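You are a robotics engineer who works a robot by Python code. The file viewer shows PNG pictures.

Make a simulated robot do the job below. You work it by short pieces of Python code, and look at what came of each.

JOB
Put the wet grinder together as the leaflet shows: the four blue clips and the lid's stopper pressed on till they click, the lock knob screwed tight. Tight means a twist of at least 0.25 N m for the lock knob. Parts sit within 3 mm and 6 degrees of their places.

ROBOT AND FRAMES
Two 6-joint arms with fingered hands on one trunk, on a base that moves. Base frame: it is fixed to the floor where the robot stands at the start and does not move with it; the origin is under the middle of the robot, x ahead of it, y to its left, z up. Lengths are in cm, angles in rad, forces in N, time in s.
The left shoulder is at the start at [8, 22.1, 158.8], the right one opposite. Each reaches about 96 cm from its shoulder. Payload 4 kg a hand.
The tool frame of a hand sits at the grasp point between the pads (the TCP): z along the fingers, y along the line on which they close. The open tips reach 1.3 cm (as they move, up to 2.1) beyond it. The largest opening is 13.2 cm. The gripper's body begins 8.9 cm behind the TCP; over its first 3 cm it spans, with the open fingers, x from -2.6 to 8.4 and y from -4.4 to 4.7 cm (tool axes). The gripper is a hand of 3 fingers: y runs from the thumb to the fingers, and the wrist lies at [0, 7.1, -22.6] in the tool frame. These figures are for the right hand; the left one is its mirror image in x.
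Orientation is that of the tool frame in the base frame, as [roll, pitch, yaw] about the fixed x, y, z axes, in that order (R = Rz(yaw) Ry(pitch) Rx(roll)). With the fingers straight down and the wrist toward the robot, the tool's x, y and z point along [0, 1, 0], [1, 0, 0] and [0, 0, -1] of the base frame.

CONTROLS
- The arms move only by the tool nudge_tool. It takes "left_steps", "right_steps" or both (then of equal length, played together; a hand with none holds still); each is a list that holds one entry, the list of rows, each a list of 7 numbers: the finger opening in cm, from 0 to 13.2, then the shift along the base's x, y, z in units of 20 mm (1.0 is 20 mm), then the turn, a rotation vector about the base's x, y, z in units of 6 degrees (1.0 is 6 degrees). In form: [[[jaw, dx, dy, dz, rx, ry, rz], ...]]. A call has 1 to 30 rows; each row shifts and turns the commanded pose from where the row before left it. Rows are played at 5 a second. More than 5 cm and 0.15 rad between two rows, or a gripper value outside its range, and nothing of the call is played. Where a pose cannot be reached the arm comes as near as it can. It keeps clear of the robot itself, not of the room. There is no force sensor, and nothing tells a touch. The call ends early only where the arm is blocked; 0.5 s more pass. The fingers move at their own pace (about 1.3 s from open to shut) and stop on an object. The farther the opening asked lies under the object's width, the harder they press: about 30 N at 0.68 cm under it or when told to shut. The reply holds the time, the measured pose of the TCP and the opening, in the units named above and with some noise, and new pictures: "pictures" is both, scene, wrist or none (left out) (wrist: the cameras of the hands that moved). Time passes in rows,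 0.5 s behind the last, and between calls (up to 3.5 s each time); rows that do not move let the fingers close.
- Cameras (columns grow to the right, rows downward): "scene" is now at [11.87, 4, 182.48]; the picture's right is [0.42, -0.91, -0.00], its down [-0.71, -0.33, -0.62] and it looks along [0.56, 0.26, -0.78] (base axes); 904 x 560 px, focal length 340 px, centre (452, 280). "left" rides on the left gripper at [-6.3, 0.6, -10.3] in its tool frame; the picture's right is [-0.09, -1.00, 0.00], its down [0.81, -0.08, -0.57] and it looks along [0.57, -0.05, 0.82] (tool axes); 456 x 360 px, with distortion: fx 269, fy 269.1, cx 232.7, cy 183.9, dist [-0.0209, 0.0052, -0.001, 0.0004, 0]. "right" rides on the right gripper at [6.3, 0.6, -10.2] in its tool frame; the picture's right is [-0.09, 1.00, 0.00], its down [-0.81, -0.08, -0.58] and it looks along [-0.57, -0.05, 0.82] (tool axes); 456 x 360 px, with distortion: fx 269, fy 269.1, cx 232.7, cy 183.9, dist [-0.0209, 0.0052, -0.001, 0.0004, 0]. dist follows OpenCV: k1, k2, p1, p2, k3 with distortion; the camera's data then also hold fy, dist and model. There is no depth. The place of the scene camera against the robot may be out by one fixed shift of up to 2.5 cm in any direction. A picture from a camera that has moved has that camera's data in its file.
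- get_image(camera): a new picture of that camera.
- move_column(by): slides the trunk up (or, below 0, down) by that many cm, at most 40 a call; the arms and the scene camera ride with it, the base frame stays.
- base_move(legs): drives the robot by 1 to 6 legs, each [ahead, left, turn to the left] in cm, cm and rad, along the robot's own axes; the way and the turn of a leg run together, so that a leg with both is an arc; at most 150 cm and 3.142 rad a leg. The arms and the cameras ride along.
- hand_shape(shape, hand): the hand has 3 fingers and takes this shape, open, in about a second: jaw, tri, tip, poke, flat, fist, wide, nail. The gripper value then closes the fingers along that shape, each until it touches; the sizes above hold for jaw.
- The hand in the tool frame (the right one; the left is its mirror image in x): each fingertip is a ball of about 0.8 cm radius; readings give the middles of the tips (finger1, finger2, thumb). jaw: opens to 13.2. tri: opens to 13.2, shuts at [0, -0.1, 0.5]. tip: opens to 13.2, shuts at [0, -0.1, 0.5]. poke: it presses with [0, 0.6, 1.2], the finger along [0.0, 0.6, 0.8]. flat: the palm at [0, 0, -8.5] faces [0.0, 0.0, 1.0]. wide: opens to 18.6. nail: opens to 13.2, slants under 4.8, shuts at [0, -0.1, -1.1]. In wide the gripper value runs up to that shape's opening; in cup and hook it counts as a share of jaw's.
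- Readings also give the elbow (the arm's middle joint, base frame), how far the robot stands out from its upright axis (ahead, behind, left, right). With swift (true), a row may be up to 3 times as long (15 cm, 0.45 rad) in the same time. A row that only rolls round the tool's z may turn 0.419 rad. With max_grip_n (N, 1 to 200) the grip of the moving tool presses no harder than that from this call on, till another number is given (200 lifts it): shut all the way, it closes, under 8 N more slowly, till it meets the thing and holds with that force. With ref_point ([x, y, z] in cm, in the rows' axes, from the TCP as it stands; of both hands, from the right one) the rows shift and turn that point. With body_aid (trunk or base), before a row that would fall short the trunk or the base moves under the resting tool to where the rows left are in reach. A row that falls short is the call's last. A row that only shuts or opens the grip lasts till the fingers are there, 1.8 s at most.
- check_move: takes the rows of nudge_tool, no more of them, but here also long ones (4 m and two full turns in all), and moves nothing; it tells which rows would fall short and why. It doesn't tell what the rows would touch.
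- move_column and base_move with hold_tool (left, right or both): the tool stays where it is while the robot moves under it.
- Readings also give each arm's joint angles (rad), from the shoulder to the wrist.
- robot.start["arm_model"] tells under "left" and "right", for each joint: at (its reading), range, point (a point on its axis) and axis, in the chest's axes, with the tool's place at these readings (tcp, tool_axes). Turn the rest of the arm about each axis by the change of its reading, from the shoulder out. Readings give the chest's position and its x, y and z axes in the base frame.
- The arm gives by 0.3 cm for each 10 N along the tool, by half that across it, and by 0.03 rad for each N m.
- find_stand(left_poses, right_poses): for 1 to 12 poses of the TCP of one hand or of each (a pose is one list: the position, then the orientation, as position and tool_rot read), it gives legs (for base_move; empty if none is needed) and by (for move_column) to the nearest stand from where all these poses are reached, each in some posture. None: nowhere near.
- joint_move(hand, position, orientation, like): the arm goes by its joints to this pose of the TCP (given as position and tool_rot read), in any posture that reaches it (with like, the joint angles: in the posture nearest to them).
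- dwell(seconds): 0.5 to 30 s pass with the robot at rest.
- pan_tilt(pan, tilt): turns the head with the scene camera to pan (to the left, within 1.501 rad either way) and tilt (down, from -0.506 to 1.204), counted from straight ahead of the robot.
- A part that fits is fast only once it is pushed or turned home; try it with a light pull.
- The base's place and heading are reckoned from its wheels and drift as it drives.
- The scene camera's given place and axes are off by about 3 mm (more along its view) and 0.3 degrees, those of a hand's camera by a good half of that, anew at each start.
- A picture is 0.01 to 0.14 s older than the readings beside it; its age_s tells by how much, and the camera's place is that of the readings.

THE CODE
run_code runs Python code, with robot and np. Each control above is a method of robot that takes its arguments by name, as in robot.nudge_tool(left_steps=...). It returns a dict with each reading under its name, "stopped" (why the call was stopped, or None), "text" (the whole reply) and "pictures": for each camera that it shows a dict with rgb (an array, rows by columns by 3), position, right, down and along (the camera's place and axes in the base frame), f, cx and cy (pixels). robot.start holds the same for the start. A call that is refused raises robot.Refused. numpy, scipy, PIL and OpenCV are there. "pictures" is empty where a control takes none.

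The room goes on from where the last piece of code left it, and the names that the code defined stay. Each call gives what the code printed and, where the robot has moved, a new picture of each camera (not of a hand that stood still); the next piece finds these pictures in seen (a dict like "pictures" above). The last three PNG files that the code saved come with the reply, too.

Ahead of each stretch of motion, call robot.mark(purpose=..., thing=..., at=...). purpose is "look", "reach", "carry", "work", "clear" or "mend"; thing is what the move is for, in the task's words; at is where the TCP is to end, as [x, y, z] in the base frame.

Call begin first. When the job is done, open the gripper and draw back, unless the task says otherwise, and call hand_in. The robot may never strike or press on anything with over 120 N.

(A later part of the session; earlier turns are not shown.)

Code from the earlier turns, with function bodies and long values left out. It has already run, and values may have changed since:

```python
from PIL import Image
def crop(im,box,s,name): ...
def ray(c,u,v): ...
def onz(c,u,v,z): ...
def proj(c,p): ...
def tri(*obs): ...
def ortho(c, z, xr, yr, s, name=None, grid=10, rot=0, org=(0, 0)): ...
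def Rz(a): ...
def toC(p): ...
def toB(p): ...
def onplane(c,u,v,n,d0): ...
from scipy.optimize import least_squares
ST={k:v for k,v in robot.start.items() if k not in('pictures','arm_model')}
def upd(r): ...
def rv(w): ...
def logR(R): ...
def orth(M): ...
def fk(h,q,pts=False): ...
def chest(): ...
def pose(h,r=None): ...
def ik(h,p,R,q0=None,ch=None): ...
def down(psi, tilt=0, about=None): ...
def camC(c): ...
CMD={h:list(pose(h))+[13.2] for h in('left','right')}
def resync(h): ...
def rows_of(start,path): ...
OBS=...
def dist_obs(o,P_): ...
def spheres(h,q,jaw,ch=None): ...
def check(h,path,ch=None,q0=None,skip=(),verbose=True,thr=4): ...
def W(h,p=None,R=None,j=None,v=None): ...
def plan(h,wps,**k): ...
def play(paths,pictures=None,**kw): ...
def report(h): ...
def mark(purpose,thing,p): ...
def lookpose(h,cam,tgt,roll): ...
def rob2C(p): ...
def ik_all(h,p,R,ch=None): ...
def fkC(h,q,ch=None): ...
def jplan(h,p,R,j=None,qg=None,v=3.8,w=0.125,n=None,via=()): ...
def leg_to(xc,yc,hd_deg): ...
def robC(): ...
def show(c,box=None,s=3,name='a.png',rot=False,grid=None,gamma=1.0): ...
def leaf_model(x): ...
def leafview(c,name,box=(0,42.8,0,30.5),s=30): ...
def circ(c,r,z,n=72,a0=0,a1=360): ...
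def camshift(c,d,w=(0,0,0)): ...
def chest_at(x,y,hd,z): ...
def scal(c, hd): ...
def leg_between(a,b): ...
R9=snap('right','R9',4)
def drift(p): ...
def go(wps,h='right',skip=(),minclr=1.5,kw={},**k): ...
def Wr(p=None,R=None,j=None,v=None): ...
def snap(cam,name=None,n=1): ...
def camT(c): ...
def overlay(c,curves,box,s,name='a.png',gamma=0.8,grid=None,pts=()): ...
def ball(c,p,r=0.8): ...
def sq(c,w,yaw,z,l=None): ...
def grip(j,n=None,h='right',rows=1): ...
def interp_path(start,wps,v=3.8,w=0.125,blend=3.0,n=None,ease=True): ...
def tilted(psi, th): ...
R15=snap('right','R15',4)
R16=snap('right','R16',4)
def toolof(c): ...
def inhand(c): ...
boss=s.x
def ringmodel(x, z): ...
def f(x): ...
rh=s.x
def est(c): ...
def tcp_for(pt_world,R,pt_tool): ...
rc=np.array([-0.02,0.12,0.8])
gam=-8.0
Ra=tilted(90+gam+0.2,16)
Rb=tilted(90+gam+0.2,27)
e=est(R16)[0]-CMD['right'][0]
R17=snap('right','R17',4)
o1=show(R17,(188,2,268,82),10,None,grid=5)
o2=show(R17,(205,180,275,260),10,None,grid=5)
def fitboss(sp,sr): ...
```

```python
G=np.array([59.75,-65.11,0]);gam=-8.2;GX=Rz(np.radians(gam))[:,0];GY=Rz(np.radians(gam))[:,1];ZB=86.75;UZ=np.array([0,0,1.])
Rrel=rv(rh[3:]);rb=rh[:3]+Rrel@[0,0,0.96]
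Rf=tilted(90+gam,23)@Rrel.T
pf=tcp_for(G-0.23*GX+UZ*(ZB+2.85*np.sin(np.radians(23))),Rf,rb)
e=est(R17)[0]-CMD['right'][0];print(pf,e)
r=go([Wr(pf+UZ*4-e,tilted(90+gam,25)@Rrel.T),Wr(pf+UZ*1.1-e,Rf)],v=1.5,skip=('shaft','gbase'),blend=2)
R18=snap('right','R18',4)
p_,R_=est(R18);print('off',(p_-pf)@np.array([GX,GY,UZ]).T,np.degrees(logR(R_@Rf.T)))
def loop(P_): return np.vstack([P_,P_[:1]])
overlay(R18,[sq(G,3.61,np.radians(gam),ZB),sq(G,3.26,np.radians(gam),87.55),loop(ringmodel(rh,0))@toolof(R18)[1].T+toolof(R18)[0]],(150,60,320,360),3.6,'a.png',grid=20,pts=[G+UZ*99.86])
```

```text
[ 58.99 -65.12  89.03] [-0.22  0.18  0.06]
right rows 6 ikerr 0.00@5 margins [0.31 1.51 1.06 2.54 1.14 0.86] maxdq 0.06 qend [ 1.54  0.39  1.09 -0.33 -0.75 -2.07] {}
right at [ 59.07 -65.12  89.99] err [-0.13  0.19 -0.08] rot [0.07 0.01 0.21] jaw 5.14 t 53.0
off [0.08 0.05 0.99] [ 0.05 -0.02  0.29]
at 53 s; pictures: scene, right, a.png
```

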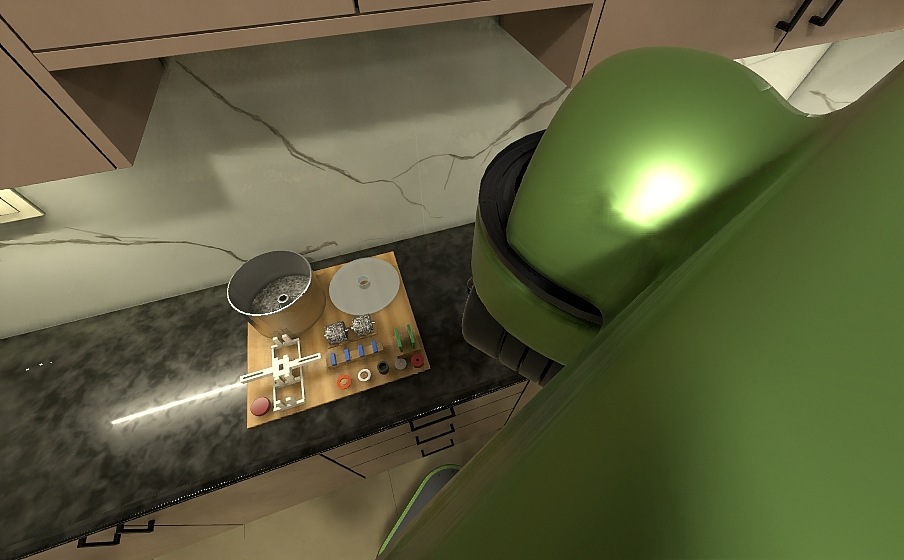

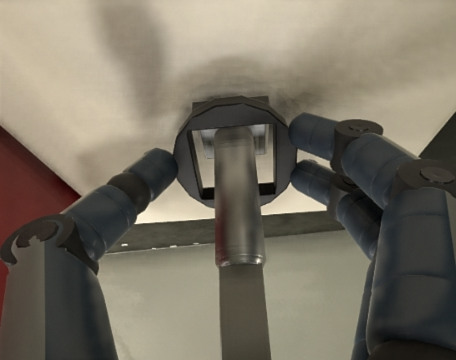

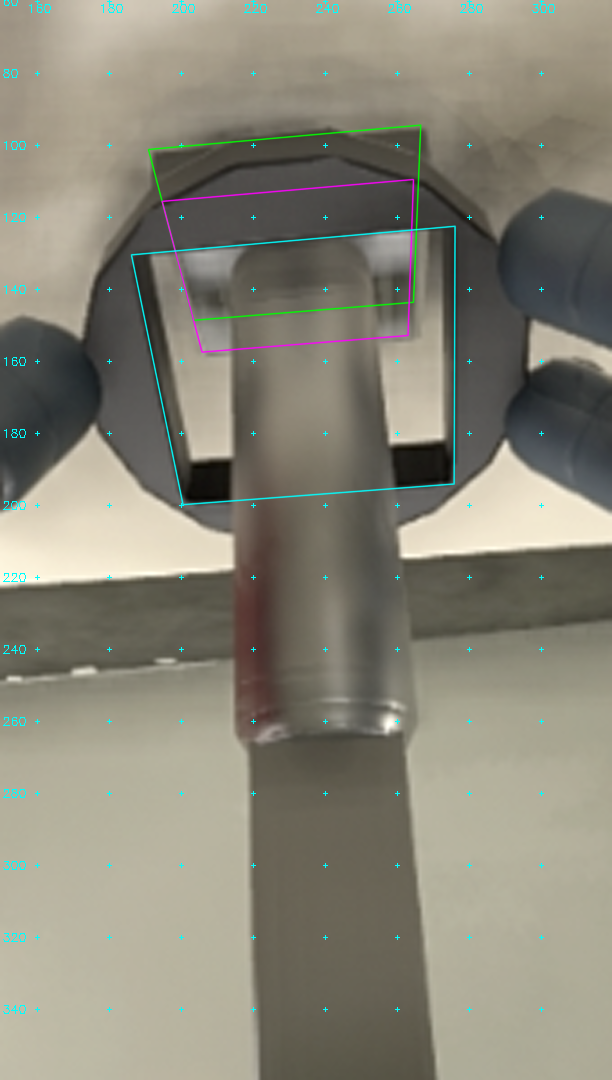

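```python
r=go([Wr(CMD['right'][0]-0.07*GX-1.08*UZ)],v=0.5,skip=('shaft','gbase'),blend=1)
R19=snap('right','R19',2)
p_,R_=est(R19);print('off',(p_-pf)@np.array([GX,GY,UZ]).T)
mark('clear','coupler ring',pf)
r=grip(6.8)
R20=snap('right','R20',4)
o1=overlay(R19,[sq(G,3.26,np.radians(gam),87.55)],(150,80,320,240),4.5,None)
o2=overlay(R20,[sq(G,3.76,np.radians(gam),ZB+0.96),circ(G,2.88,ZB+0.96)],(150,80,320,240),4.5,None,gamma=0.7)
Image.fromarray(np.hstack([o1,o2])).save('a.png')
```

```text
right rows 3 ikerr 0.00@0 margins [0.32 1.55 1.02 2.52 1.27 0.93] maxdq 0.02 qend [ 1.55  0.4   1.05 -0.34 -0.72 -2.06] {'cup': (3.6, 'wrist', 2)}
right at [ 59.06 -65.2   89.  ] err [-0.07  0.1   0.01] rot [ 0.17 -0.    0.2 ] jaw 5.14 t 53.9
off [ 0.02 -0.06  0.07]
grip 6.67 [[1.14, 4.16, 0.53], [-1.21, 4.24, 0.61], [0.0, -4.13, 0.34]] None t 55.1
at 55 s; pictures: scene, right, a.png
```

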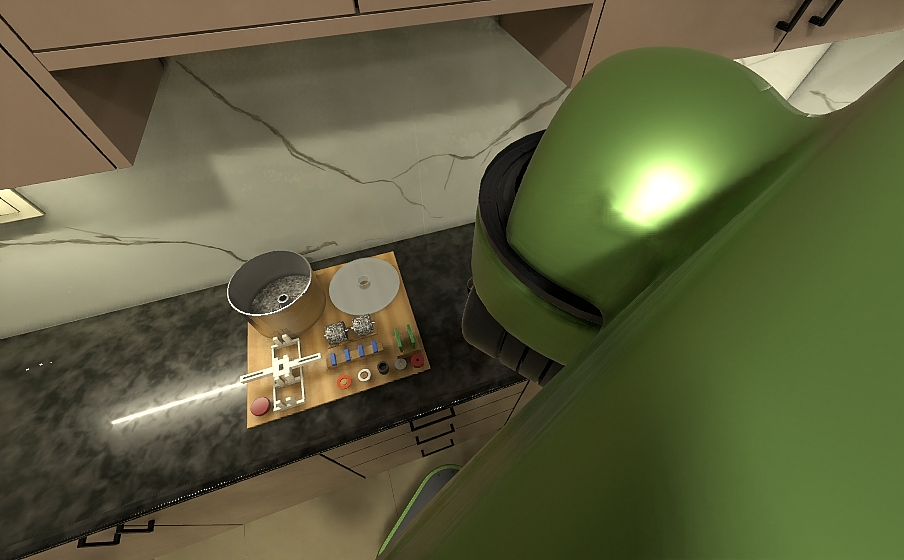

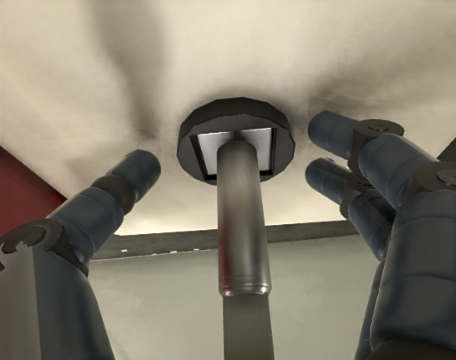

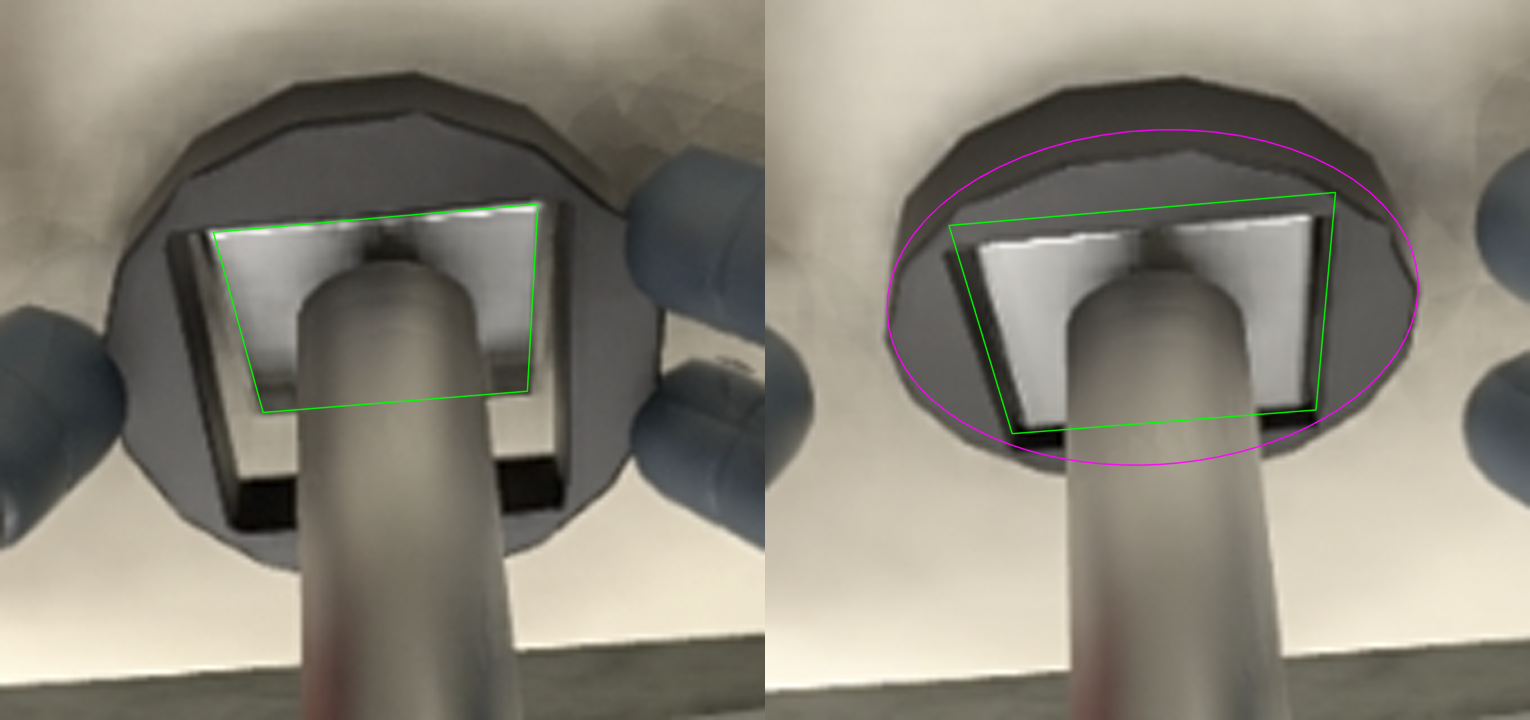

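```python
r=go([Wr(CMD['right'][0]-2.5*GX+4*UZ,None,None,2.5),Wr((56,-63,103),tilted(84,10))],v=3.2,skip=('shaft','gbase'),blend=2)
R21=snap('right','R21',4)
cv_=[sq(G,3.76,np.radians(gam),ZB+0.96),circ(G,2.85,ZB+0.96),circ(G,2.85,ZB),sq(G,3.26,np.radians(gam),87.55)]
u,v=proj(R21,G+UZ*ZB).astype(int)
o1=overlay(R21,cv_,(u-50,v-45,u+50,v+50),7.5,None,gamma=0.7);o2=overlay(R20,cv_,(170,85,305,212),95*7.5/127,None,gamma=0.7)
Image.fromarray(np.hstack([o1[:710],o2[:710]])).save('a.png')
```

```text
right rows 7 ikerr 0.00@6 margins [0.3  1.48 1.05 2.48 0.71 0.68] maxdq 0.14 qend [ 1.5   0.39  1.52 -0.38 -1.3  -2.32] {}
right at [ 56.1  -62.74 102.98] err [ 0.1   0.26 -0.02] rot [ 0.16  0.13 -0.15] jaw 6.68 t 57.1
at 57 s; pictures: scene, right, a.png
```

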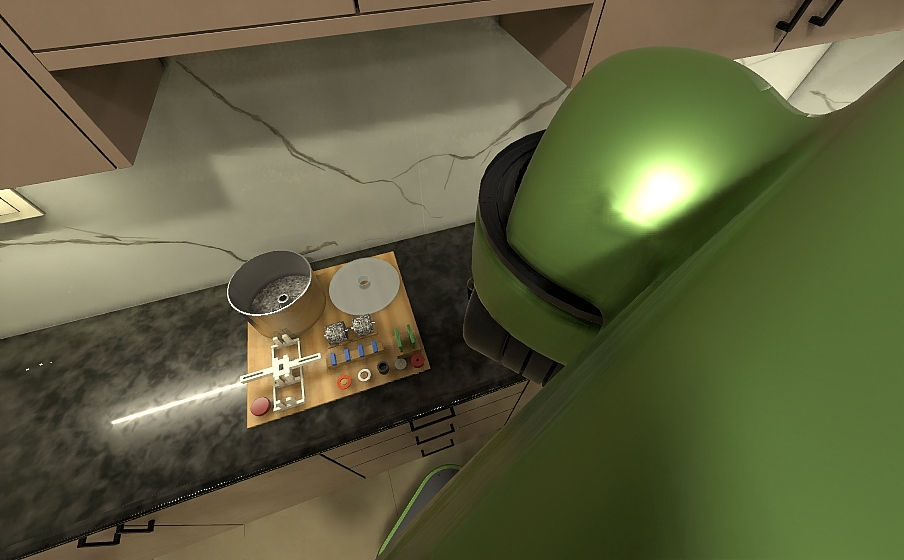

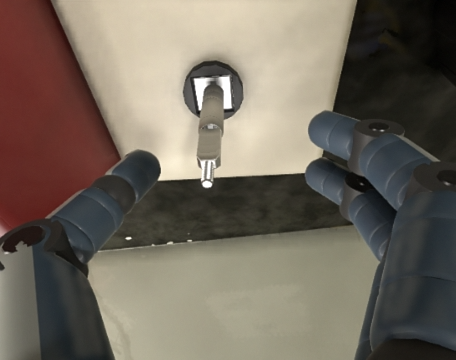

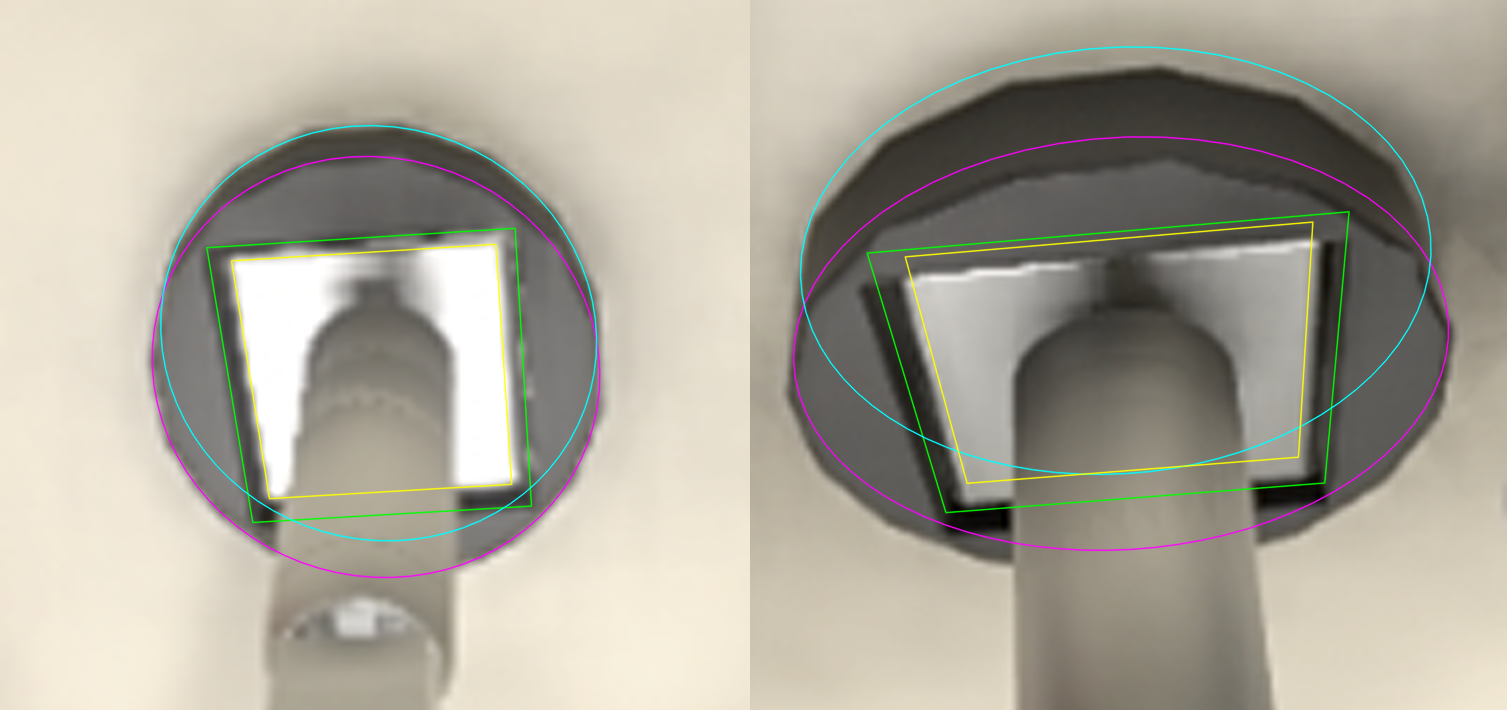

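```python
OBS['shaft']=('cyl',G[:2],1,82,99.9);OBS['gbase']=('box',(47,-78,80),(73,-52,86.8));OBS['drum']=('cyl',(81,24.1),11,82,96.4)
rimpts=[(228,268),(240,249),(270,239),(300,236.3),(335,243),(353.3,261),(340,280),(310,290),(280,292.3),(245,285)]
def f(x): return np.array([np.linalg.norm(onz(R9,u,v,96.2)[:2]-x[:2])-x[2] for u,v in rimpts])
s=least_squares(f,[80,24,10.8]);print(s.x,s.fun)
D=np.array([s.x[0],s.x[1],0]) if abs(s.x[2]-10.85)<0.4 else np.array([81,24.1,0])
mark('reach','drum',D+UZ*86.8)
r=go([Wr((60,-52,108),tilted(92,10),5.0),Wr((66,-15,108),tilted(135,5),5.0),Wr(D+UZ*107,down(177),5.0)],v=4.5,w=0.14)
R22=snap('right','R22',4)
show(R22,None,2.6,'a.png',grid=20,gamma=0.8)
```

```text
[80.86 24.39 10.94] [ 0.01  0.49  0.13 -0.08 -0.42 -0.19  0.43  0.21 -0.1  -0.48]
right rows 24 ikerr 0.00@19 margins [0.38 1.25 0.48 2.36 0.38 0.6 ] maxdq 0.18 qend [-0.05  0.91  0.73 -0.48 -1.12 -2.35] {'shaft': (3.2, 'tip', 0), 'cup': (2.9, 'tip', 3)}
right at [ 80.95  24.54 106.89] err [ 0.08  0.15 -0.11] rot [ 0.23  0.02 -0.01] jaw 5.01 t 63.0
at 63 s; pictures: scene, right, a.png
```

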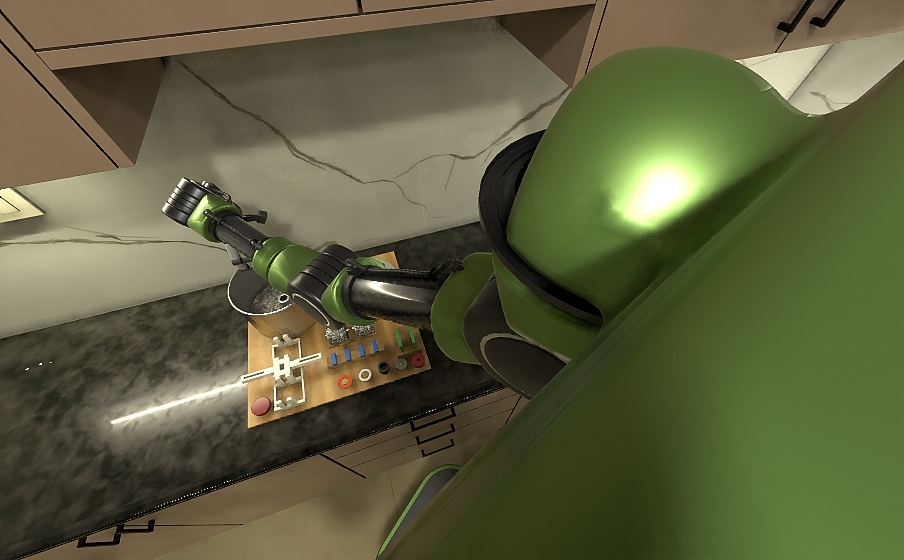

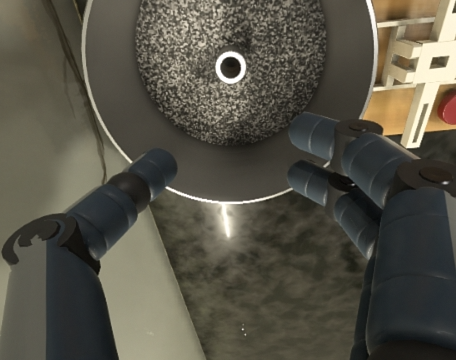

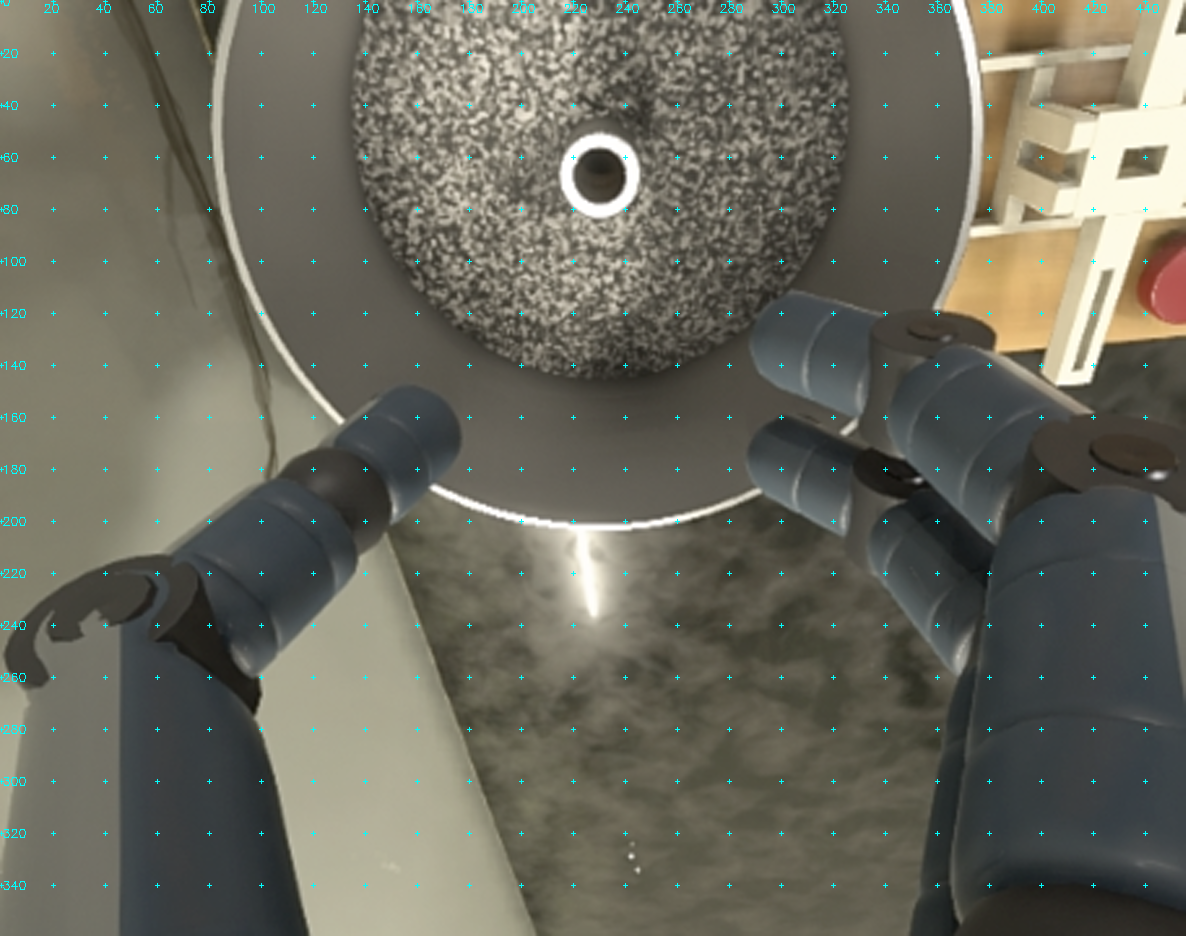

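```python
from scipy.ndimage import map_coordinates,gaussian_filter1d
def edges(c,curve,rng=3,sign=0,chan=None,minmag=6,ridge=False):
    # subpixel edge points along the normals of a projected curve; sign>0: brighter on the right of the curve's direction
    im=c['rgb'].astype(np.float32);g=im.mean(2) if chan is None else im@np.array(chan,np.float32)
    uv=proj(c,curve);t=np.gradient(uv,axis=0);t/=np.linalg.norm(t,axis=1)[:,None]+1e-9;n=np.stack([-t[:,1],t[:,0]],1)
    ss=np.arange(-rng-1,rng+1.01,0.1);out=[];idx=[]
    for i,(p,k,tt) in enumerate(zip(uv,n,t)):
        if not(2<p[0]<g.shape[1]-3 and 2<p[1]<g.shape[0]-3): continue
        pr=np.mean([map_coordinates(g,[(p[1]+ss*k[1]+a*tt[1]),(p[0]+ss*k[0]+a*tt[0])],order=1,mode='nearest') for a in(-0.7,0,0.7)],0)
        d=gaussian_filter1d(pr,5,order=1)*10 if not ridge else -gaussian_filter1d(pr,8,order=2)*100
        d=np.abs(d) if sign==0 else d*sign
        d[:10]=0;d[-10:]=0;j=d.argmax()
        if d[j]>minmag and 10<j<len(d)-11: out.append(p+ss[j]*k);idx.append(i)
    return np.array(out).reshape(-1,2)
def rays(c,uv):
    o=np.array(c['position'],float);return o,np.array([ray(c,u,v)[1] for u,v in uv])
def circres(o,d,cx,cy,z,r): # residual in px
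    t=(z-o[2])/d[:,2];P_=o+d*t[:,None];return (np.hypot(P_[:,0]-cx,P_[:,1]-cy)-r)*269/t
def fitcirc(c,uv,z=None,r=None,x0=None):
    o,d=rays(c,uv)
    if z is not None: s=least_squares(lambda x:circres(o,d,x[0],x[1],z,x[2]),x0,loss='soft_l1',f_scale=0.4);return np.array([s.x[0],s.x[1],z,s.x[2]]),np.median(np.abs(s.fun)),len(uv)
    s=least_squares(lambda x:circres(o,d,x[0],x[1],x[2],r),x0,loss='soft_l1',f_scale=0.4);return np.r_[s.x,r],np.median(np.abs(s.fun)),len(uv)
rim22=np.array([(83,50),(88,85),(105,128),(125,156),(175,191),(230,202),(280,192),(362,112),(374,75),(375,40),(368,5),(89,8)])
print(fitcirc(R22,rim22,z=96.2,x0=[81,24,10.8]),onz(R22,230.3,66.7,87.5))
x=fitcirc(R22,rim22,z=96.2,x0=[81,24,10.8])[0]
print('off',x[:2]-R22['tp'][:2])
r=upd(robot.move_column(by=-14))
for h in CMD: CMD[h][0]=CMD[h][0]-14*UZ
report('right')
R23=snap('right','R23',4)
show(R23,None,2.6,'a.png',grid=20,gamma=0.8)
```

```text
(array([81.28, 24.41, 96.2 , 10.83]), np.float64(0.3496510295034567), 12) [81.24 24.28 87.5 ]
off [ 0.33 -0.13]
right at [80.91 24.54 93.12] err [0.04 0.15 0.12] rot [ 0.23  0.02 -0.01] jaw 5.01 t 65.4
at 65 s; pictures: scene, right, left, a.png
```

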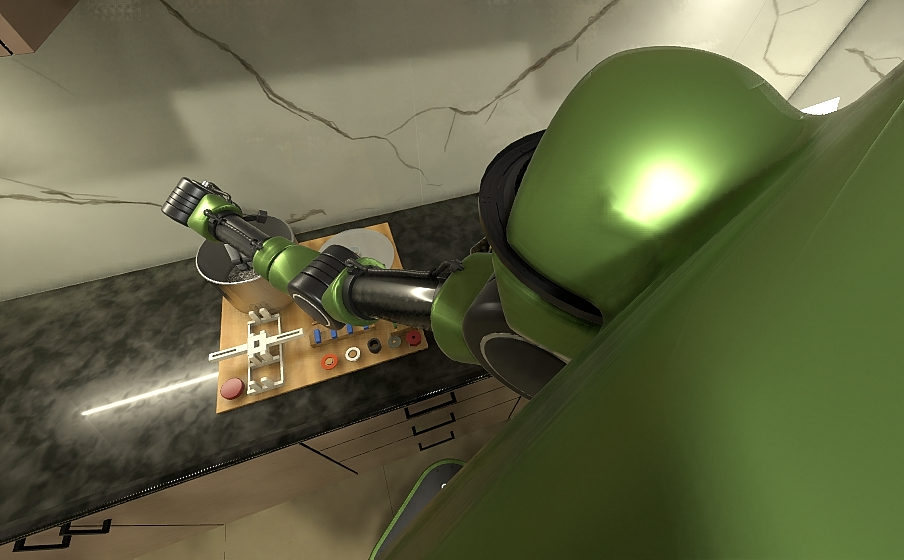

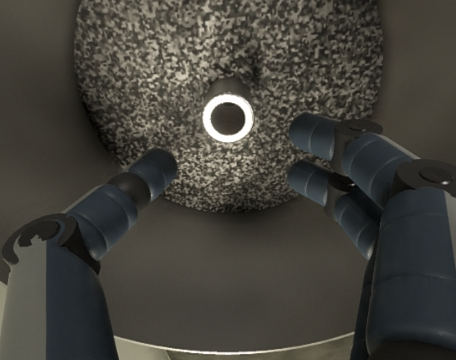

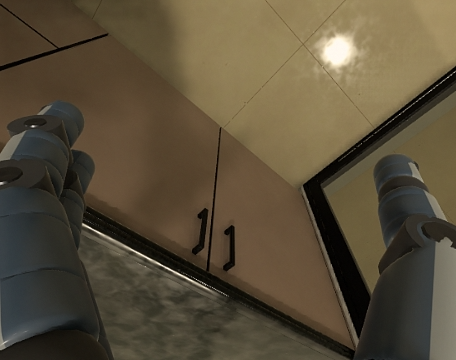

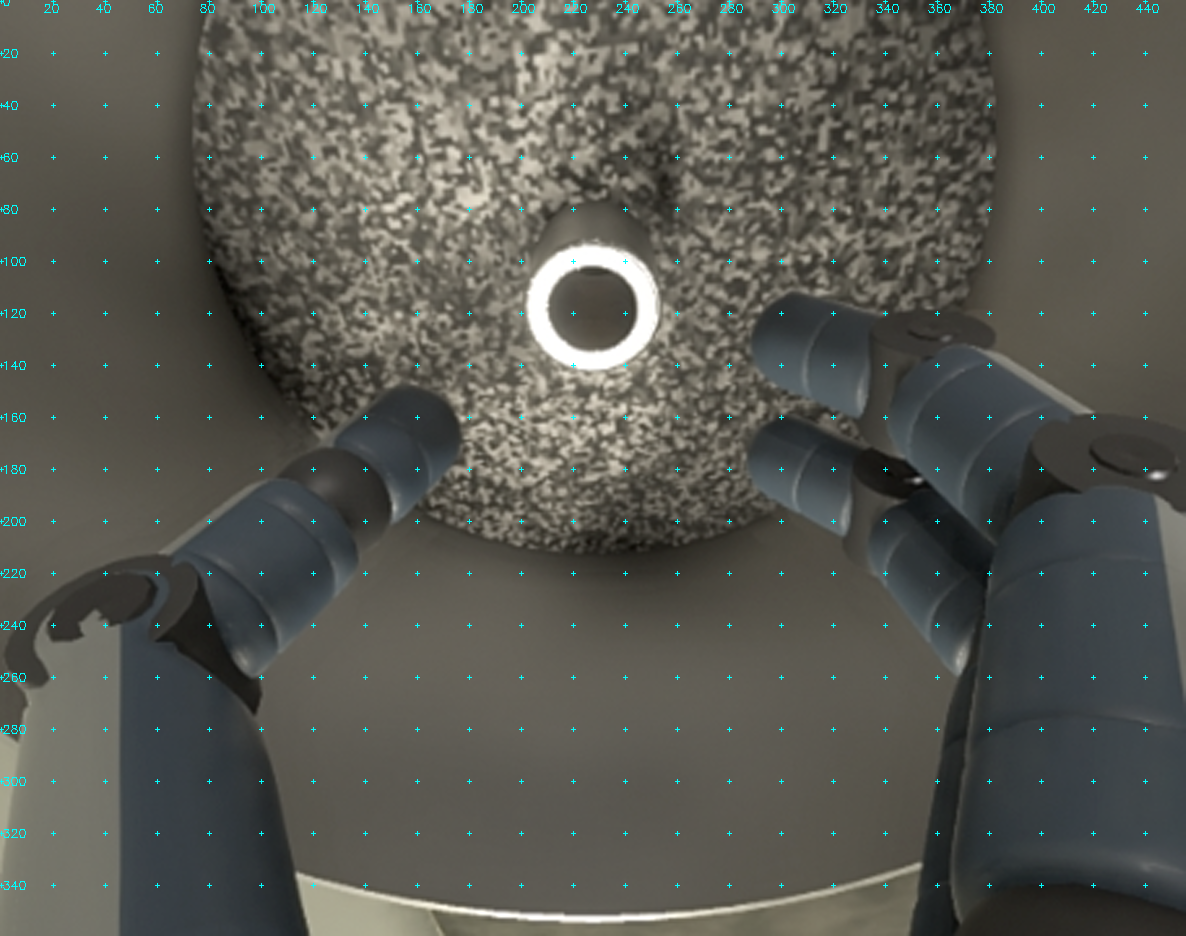

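```python
def multicirc(cams,x0,rng=3,sign=0,iters=2,arc=(0,360),ridge=False,chan=None,minmag=6,mask=None,fix=None):
    x=np.array(x0,float)
    for it in range(iters):
        data=[]
        for c in cams:
            uv=edges(c,circ(x[:2],x[3],x[2],90,*arc),rng if it==0 else min(rng,2),sign,chan,minmag,ridge)
            if mask is not None and len(uv): uv=uv[mask(uv)]
            if len(uv): data.append(rays(c,uv))
        def f(x): return np.r_[np.concatenate([circres(o,d,*x) for o,d in data]),[(x[k]-v)*200 for k,v in (fix or {}).items()]]
        s=least_squares(f,x,loss='soft_l1',f_scale=0.3);x=s.x
    print('circle',x,'n',[len(d[1]) for d in data],'med %.2f'%np.median(np.abs(s.fun)));return x
c0=tri((R22,230.3,66.7),(R23,227.5,117.7))[0];print(c0)
to=multicirc([R22,R23],np.r_[c0,1.55],sign=-1*0);ti=multicirc([R22,R23],np.r_[c0,1.05],rng=2)
nofing=lambda uv:~(((uv[:,0]<182)&(uv[:,1]>140)&(uv[:,0]<182-(uv[:,1]-200).clip(0)*0.8)&((uv[:,1]>140+(150-uv[:,0]).clip(0)*0.6)))|((uv[:,0]>282+(uv[:,1]-195).clip(0)*0.9)&(uv[:,1]>108)))
rim=multicirc([R22,R23],[81.28,24.41,96.2,10.83],rng=6,sign=1,ridge=True,minmag=3,mask=nofing,iters=3)
flo=np.array([(135,40),(140,75),(165,120),(200,141),(230,145),(265,140),(320,80),(326,40)]);flo2=np.array([(73,50),(80,95),(105,143),(190,207),(230,212),(275,206),(378,95),(383,50)])
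o1,d1=rays(R22,flo);o2,d2=rays(R23,flo2)
s=least_squares(lambda x:np.r_[circres(o1,d1,*x),circres(o2,d2,*x)],[81,24,84,10.7]);print('floor',s.x,s.fun)
```

```text
[81.14 24.19 88.04]
circle [81.1  24.29 88.    1.52] n [88, 90] med 0.46
circle [81.09 24.27 88.05  1.03] n [90, 90] med 0.32
circle [81.26 24.37 96.45 10.7 ] n [41, 19] med 0.24
floor [81.14 24.64 83.52 10.98] [ 0.89  0.89  2.29  0.38 -1.79 -0.25 -1.13 -1.5   0.31 -0.26 -2.66  0.21 -0.14  1.38  0.92  0.39]
at 65 s; pictures: none, as the robot has not moved
```

```python
Dt=np.array([81.1,24.28,88.0]);Rd=down(177.1)
e=est(R23)[0]-CMD['right'][0];print(e)
p=tcp_for(Dt,Rd,(0,0.18,-0.9))
r=go([Wr(p+UZ*3-e,Rd),Wr(p-e,Rd)],v=1.8,skip=('drum',),blend=2)
R24=snap('right','R24',3)
x=multicirc([inhand(R24)]*0+[R24],[81.1,24.28,88.0,1.03],fix={3:1.03})
p_,R_=toolof(R24);print('tube in tool',R_.T@(x[:3]-p_))
```

```text
[0.   0.17 0.16]
right rows 6 ikerr 0.00@1 margins [1.82 1.19 0.39 2.31 0.89 0.65] maxdq 0.09 qend [-0.04  0.98  0.42 -0.55 -0.9  -2.22] {}
right at [81.31 24.26 86.94] err [ 0.03  0.16 -0.  ] rot [ 0.29  0.02 -0.11] jaw 5.01 t 67.6
circle [81.06 23.93 88.62  1.03] n [39] med 0.67
tube in tool [ 0.47  0.23 -1.7 ]
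at 68 s; pictures: scene, right
```

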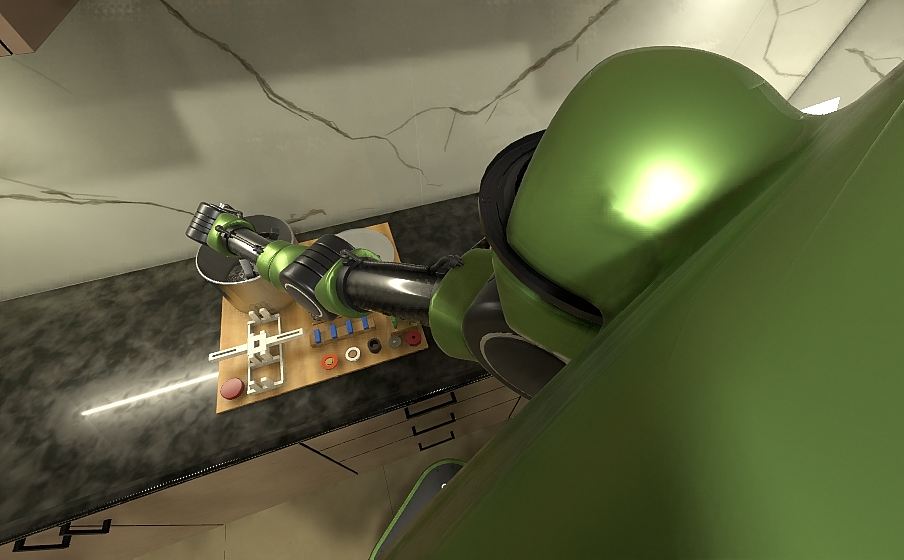

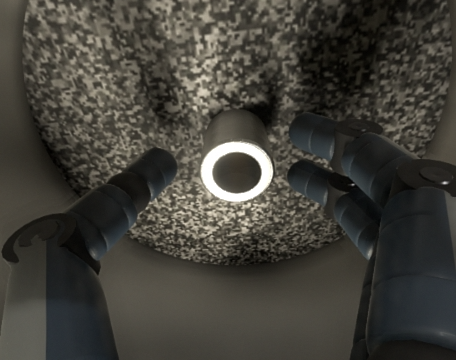

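```python
overlay(R24,[circ(Dt,1.03,88.0),circ(Dt,1.52,88.0),circ(Dt,1.52,84.0)],(170,95,310,215),8,'a.png',grid=10)
x=multicirc([R24],[81.1,24.28,88.0,1.03],rng=7,iters=4,sign=-1,fix={2:88.0})
x=multicirc([R24],[81.1,24.28,88.0,1.03],rng=7,iters=4,sign=1,fix={2:88.0})
```

```text
circle [81.06 23.99 88.    1.45] n [90] med 0.21
circle [81.06 24.   88.    1.  ] n [90] med 0.10
at 68 s; pictures: a.png
```

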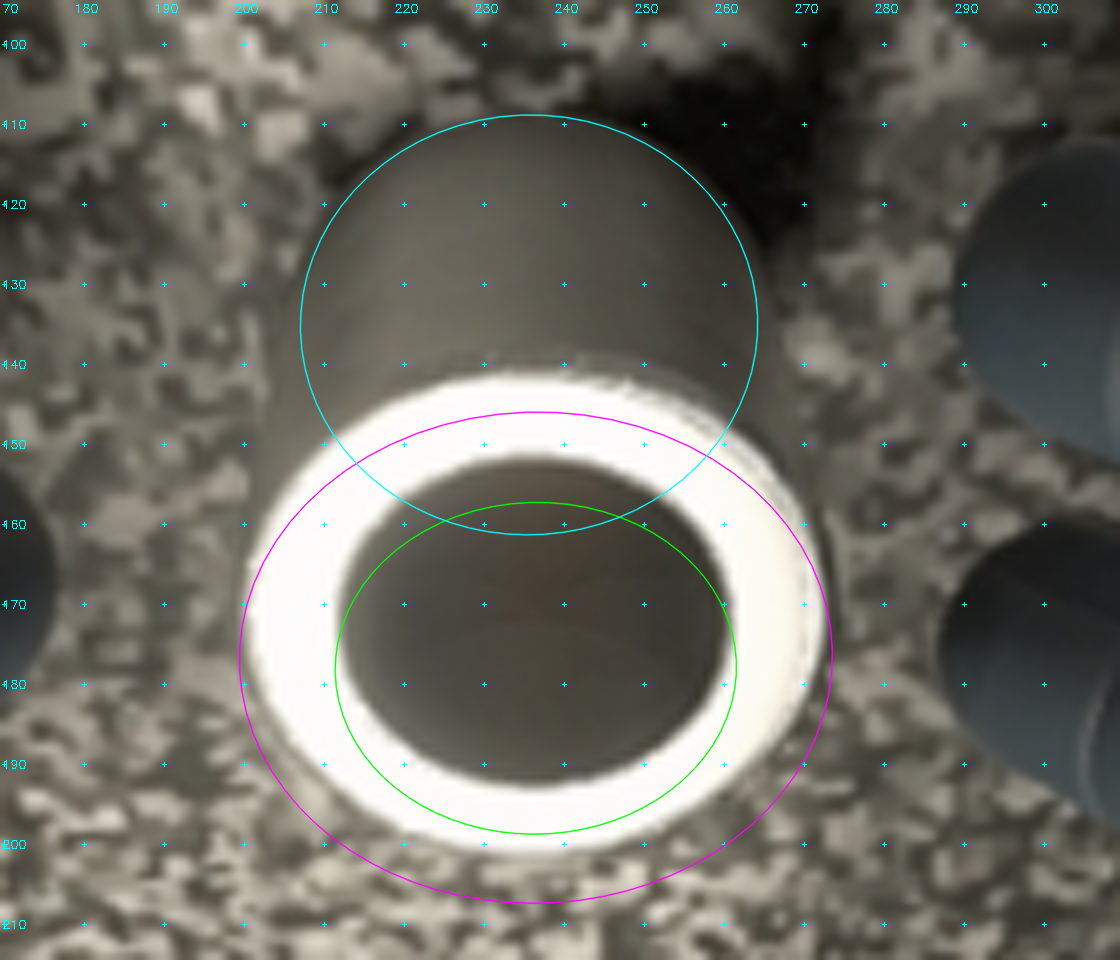

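```python
x=multicirc([R22,R23,R24],[81.1,24.15,87.8,1.03],rng=5,iters=3,sign=1)
for c in (R22,R23,R24): multicirc([c],x,rng=4,sign=1,fix={2:87.7})
p_,R_=toolof(R24);x=multicirc([R24],x,rng=4,sign=1,fix={2:87.7});print('tube in tool',R_.T@(x[:3]-p_))
```

```text
circle [81.16 24.71 86.9   1.11] n [51, 90, 90] med 0.15
circle [81.25 24.31 87.7   1.05] n [90] med 0.02
circle [81.1  24.41 87.7   1.05] n [90] med 0.10
circle [81.09 24.19 87.7   1.03] n [90] med 0.10
circle [81.09 24.19 87.7   1.03] n [90] med 0.10
tube in tool [ 0.21  0.21 -0.78]
at 68 s; pictures: none, as the robot has not moved
```

```python
r=grip(0,200)
R25=snap('right','R25',3)
mark('carry','drum',G+UZ*93)
r=go([Wr(CMD['right'][0]+UZ*2.5)],v=1.0,skip=('drum',),blend=2)
print(ST['right_gripper_width'],ST['right_fingertips'])
R26=snap('right','R26',3);S26=snap('scene','S26',2)
Image.fromarray(np.hstack([show(R25,None,1.7,None),show(R26,None,1.7,None)])).save('a.png')
show(S26,(170,170,400,380),4,'b.png')
```

```text
grip 2.47 [[1.26, 1.88, 0.49], [-1.21, 2.1, 0.49], [-0.04, -1.92, 0.29]] None t 69.8
right rows 5 ikerr 0.00@4 margins [1.83 1.2  0.43 2.33 0.99 0.7 ] maxdq 0.05 qend [-0.04  0.92  0.61 -0.5  -1.02 -2.3 ] {}
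right at [81.18 24.3  89.56] err [-0.1   0.2   0.12] rot [-0.01 -0.21 -0.11] jaw 0.0 t 71.4
0.0 [[1.22, 0.78, 0.45], [-1.23, 0.82, 0.42], [0.02, -0.77, 0.39]]
at 71 s; pictures: scene, right, a.png, b.png
```

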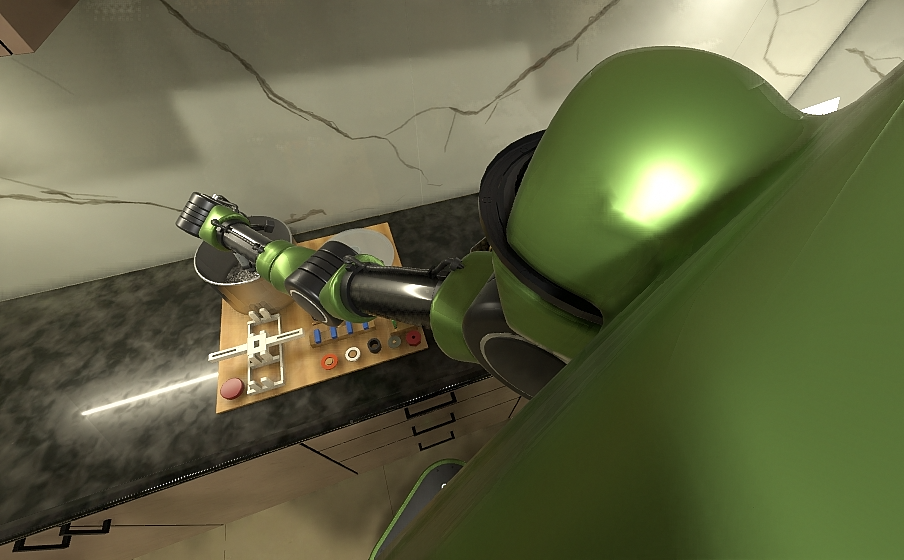

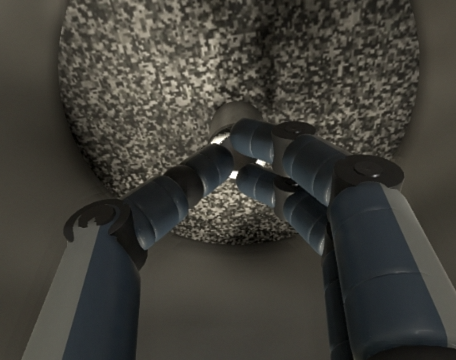

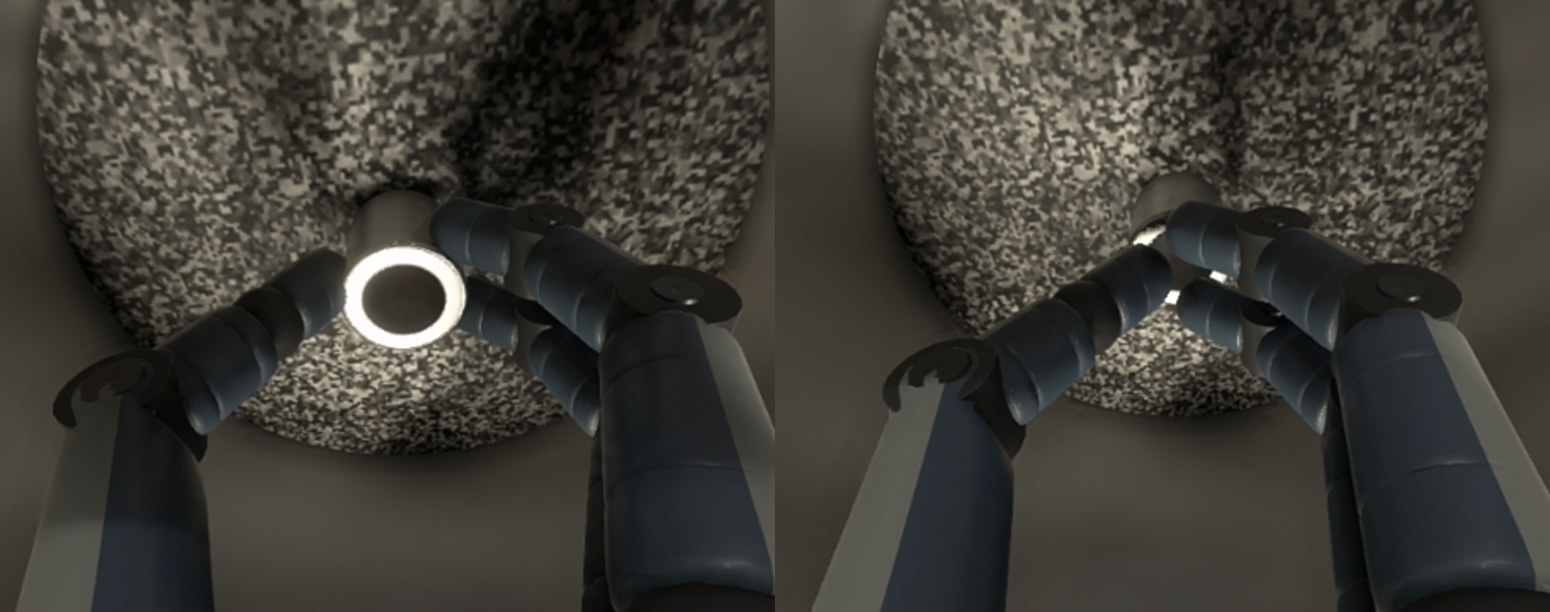

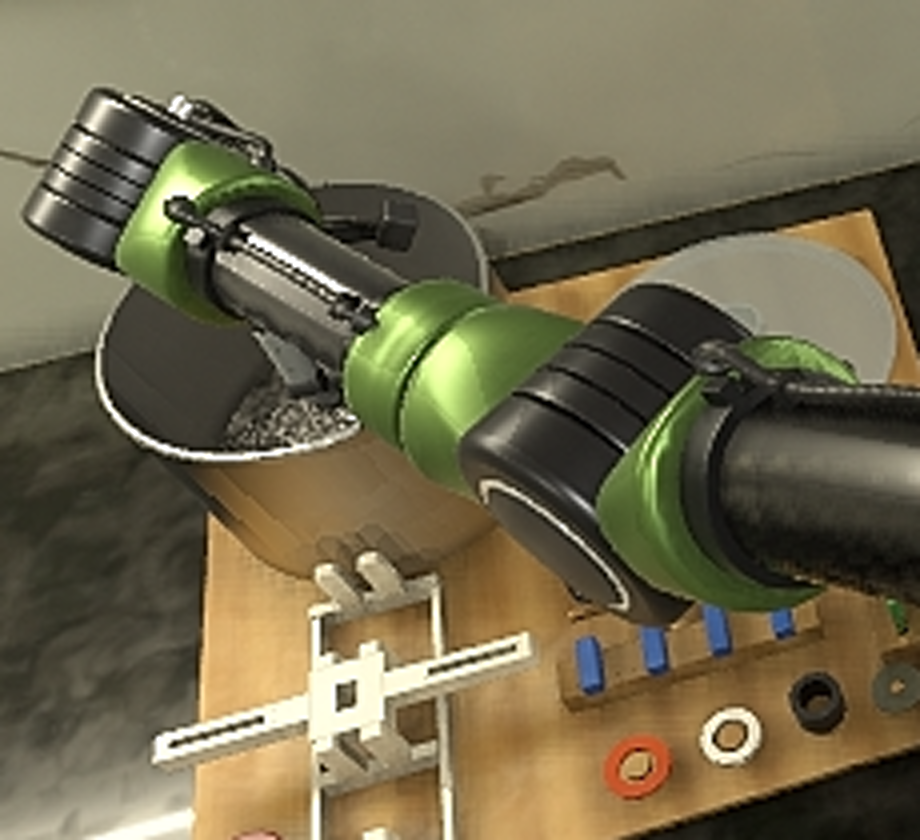

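```python
mark('mend','drum',Dt-UZ*2.2)
r=go([Wr(CMD['right'][0]+UZ*1.5,None,4.6)],v=1.0,skip=('drum',),blend=1)
r=upd(robot.hand_shape(shape='jaw',hand='right'));print(ST['right_gripper_width'],ST['right_fingertips']);CMD['right'][2]=13.2
R27=snap('right','R27',3)
x=multicirc([R27],[81.1,24.3,87.7,1.04],rng=12,iters=4,sign=1,fix={2:87.7})
overlay(R27,[circ(x,x[3],87.7)],None,2,'a.png')
```

```text
right rows 3 ikerr 0.00@2 margins [1.83 1.24 0.59 2.36 0.94 0.67] maxdq 0.04 qend [-0.04  0.91  0.67 -0.49 -1.06 -2.33] {}
right at [81.14 24.18 91.02] err [-0.14  0.08  0.08] rot [-0.01 -0.15 -0.11] jaw 4.54 t 73.0
13.17 [[1.26, 7.31, 0.54], [-1.16, 7.29, 0.53], [0.08, -7.4, 0.5]]
circle [80.92 24.68 87.7   1.05] n [90] med 0.09
at 74 s; pictures: scene, right, a.png
```

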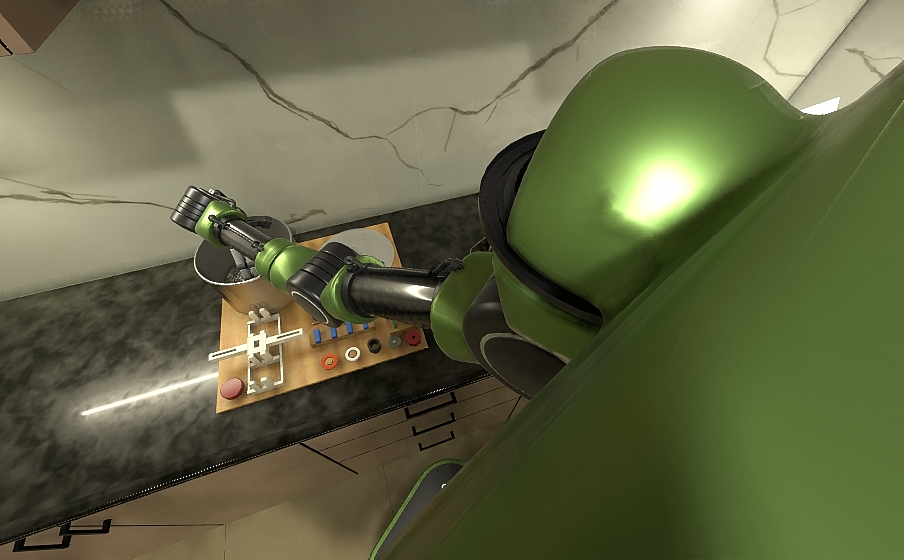

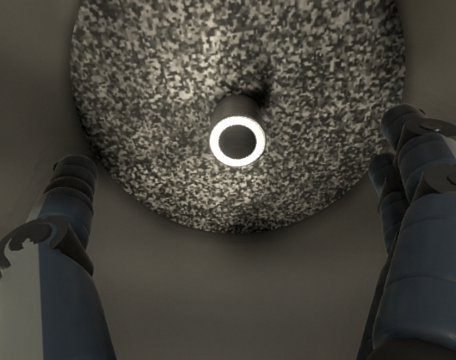

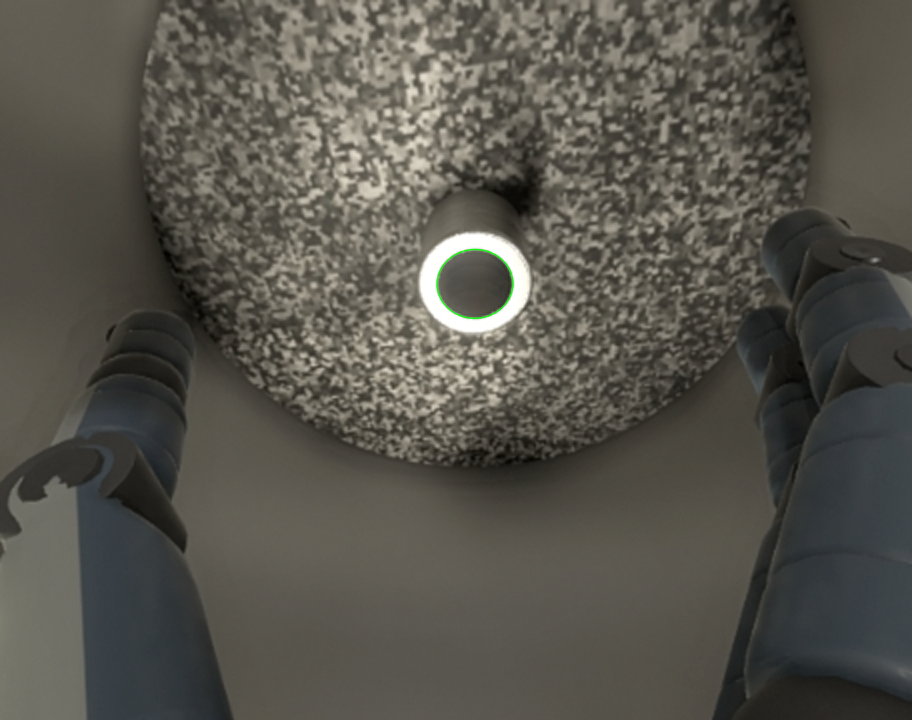

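```python
Dt=np.array([80.92,24.66,87.7])
e=np.array([-0.08,0.13,0.05])
p=tcp_for(Dt,Rd,(0,0.18,-1.75))
r=go([Wr(p+UZ*4.5-e,Rd,4.6)],v=0.5,skip=('drum',),blend=1,n=4)
r=upd(robot.move_column(by=-4.5))
for h in CMD: CMD[h][0]=CMD[h][0]-4.5*UZ
report('right');print(ST['right_fingertips'])
R28=snap('right','R28',3)
x=multicirc([R28],[80.92,24.66,87.7,1.04],rng=8,iters=4,sign=1,fix={3:1.045})
p_,R_=toolof(R28);print('tube in tool',R_.T@(x[:3]-p_))
overlay(R28,[circ(x,x[3],x[2]),circ(x,1.52,84.2)],None,2.4,'a.png')
```

```text
right rows 4 ikerr 0.00@3 margins [1.82 1.25 0.61 2.37 0.94 0.67] maxdq 0.02 qend [-0.05  0.92  0.65 -0.49 -1.05 -2.31] {}
right at [81.22 24.49 90.41] err [ 0.04 -0.03  0.01] rot [-0.01 -0.15 -0.23] jaw 4.67 t 76.5
right at [81.17 24.65 85.95] err [-0.01  0.12  0.05] rot [-0.01 -0.15 -0.23] jaw 4.67 t 77.5
[[1.18, 3.15, 0.48], [-1.13, 3.06, 0.52], [-0.03, -3.18, 0.39]]
circle [80.99 24.65 87.61  1.05] n [90] med 0.11
tube in tool [ 0.09  0.18 -1.54]
at 78 s; pictures: scene, right, left, a.png
```

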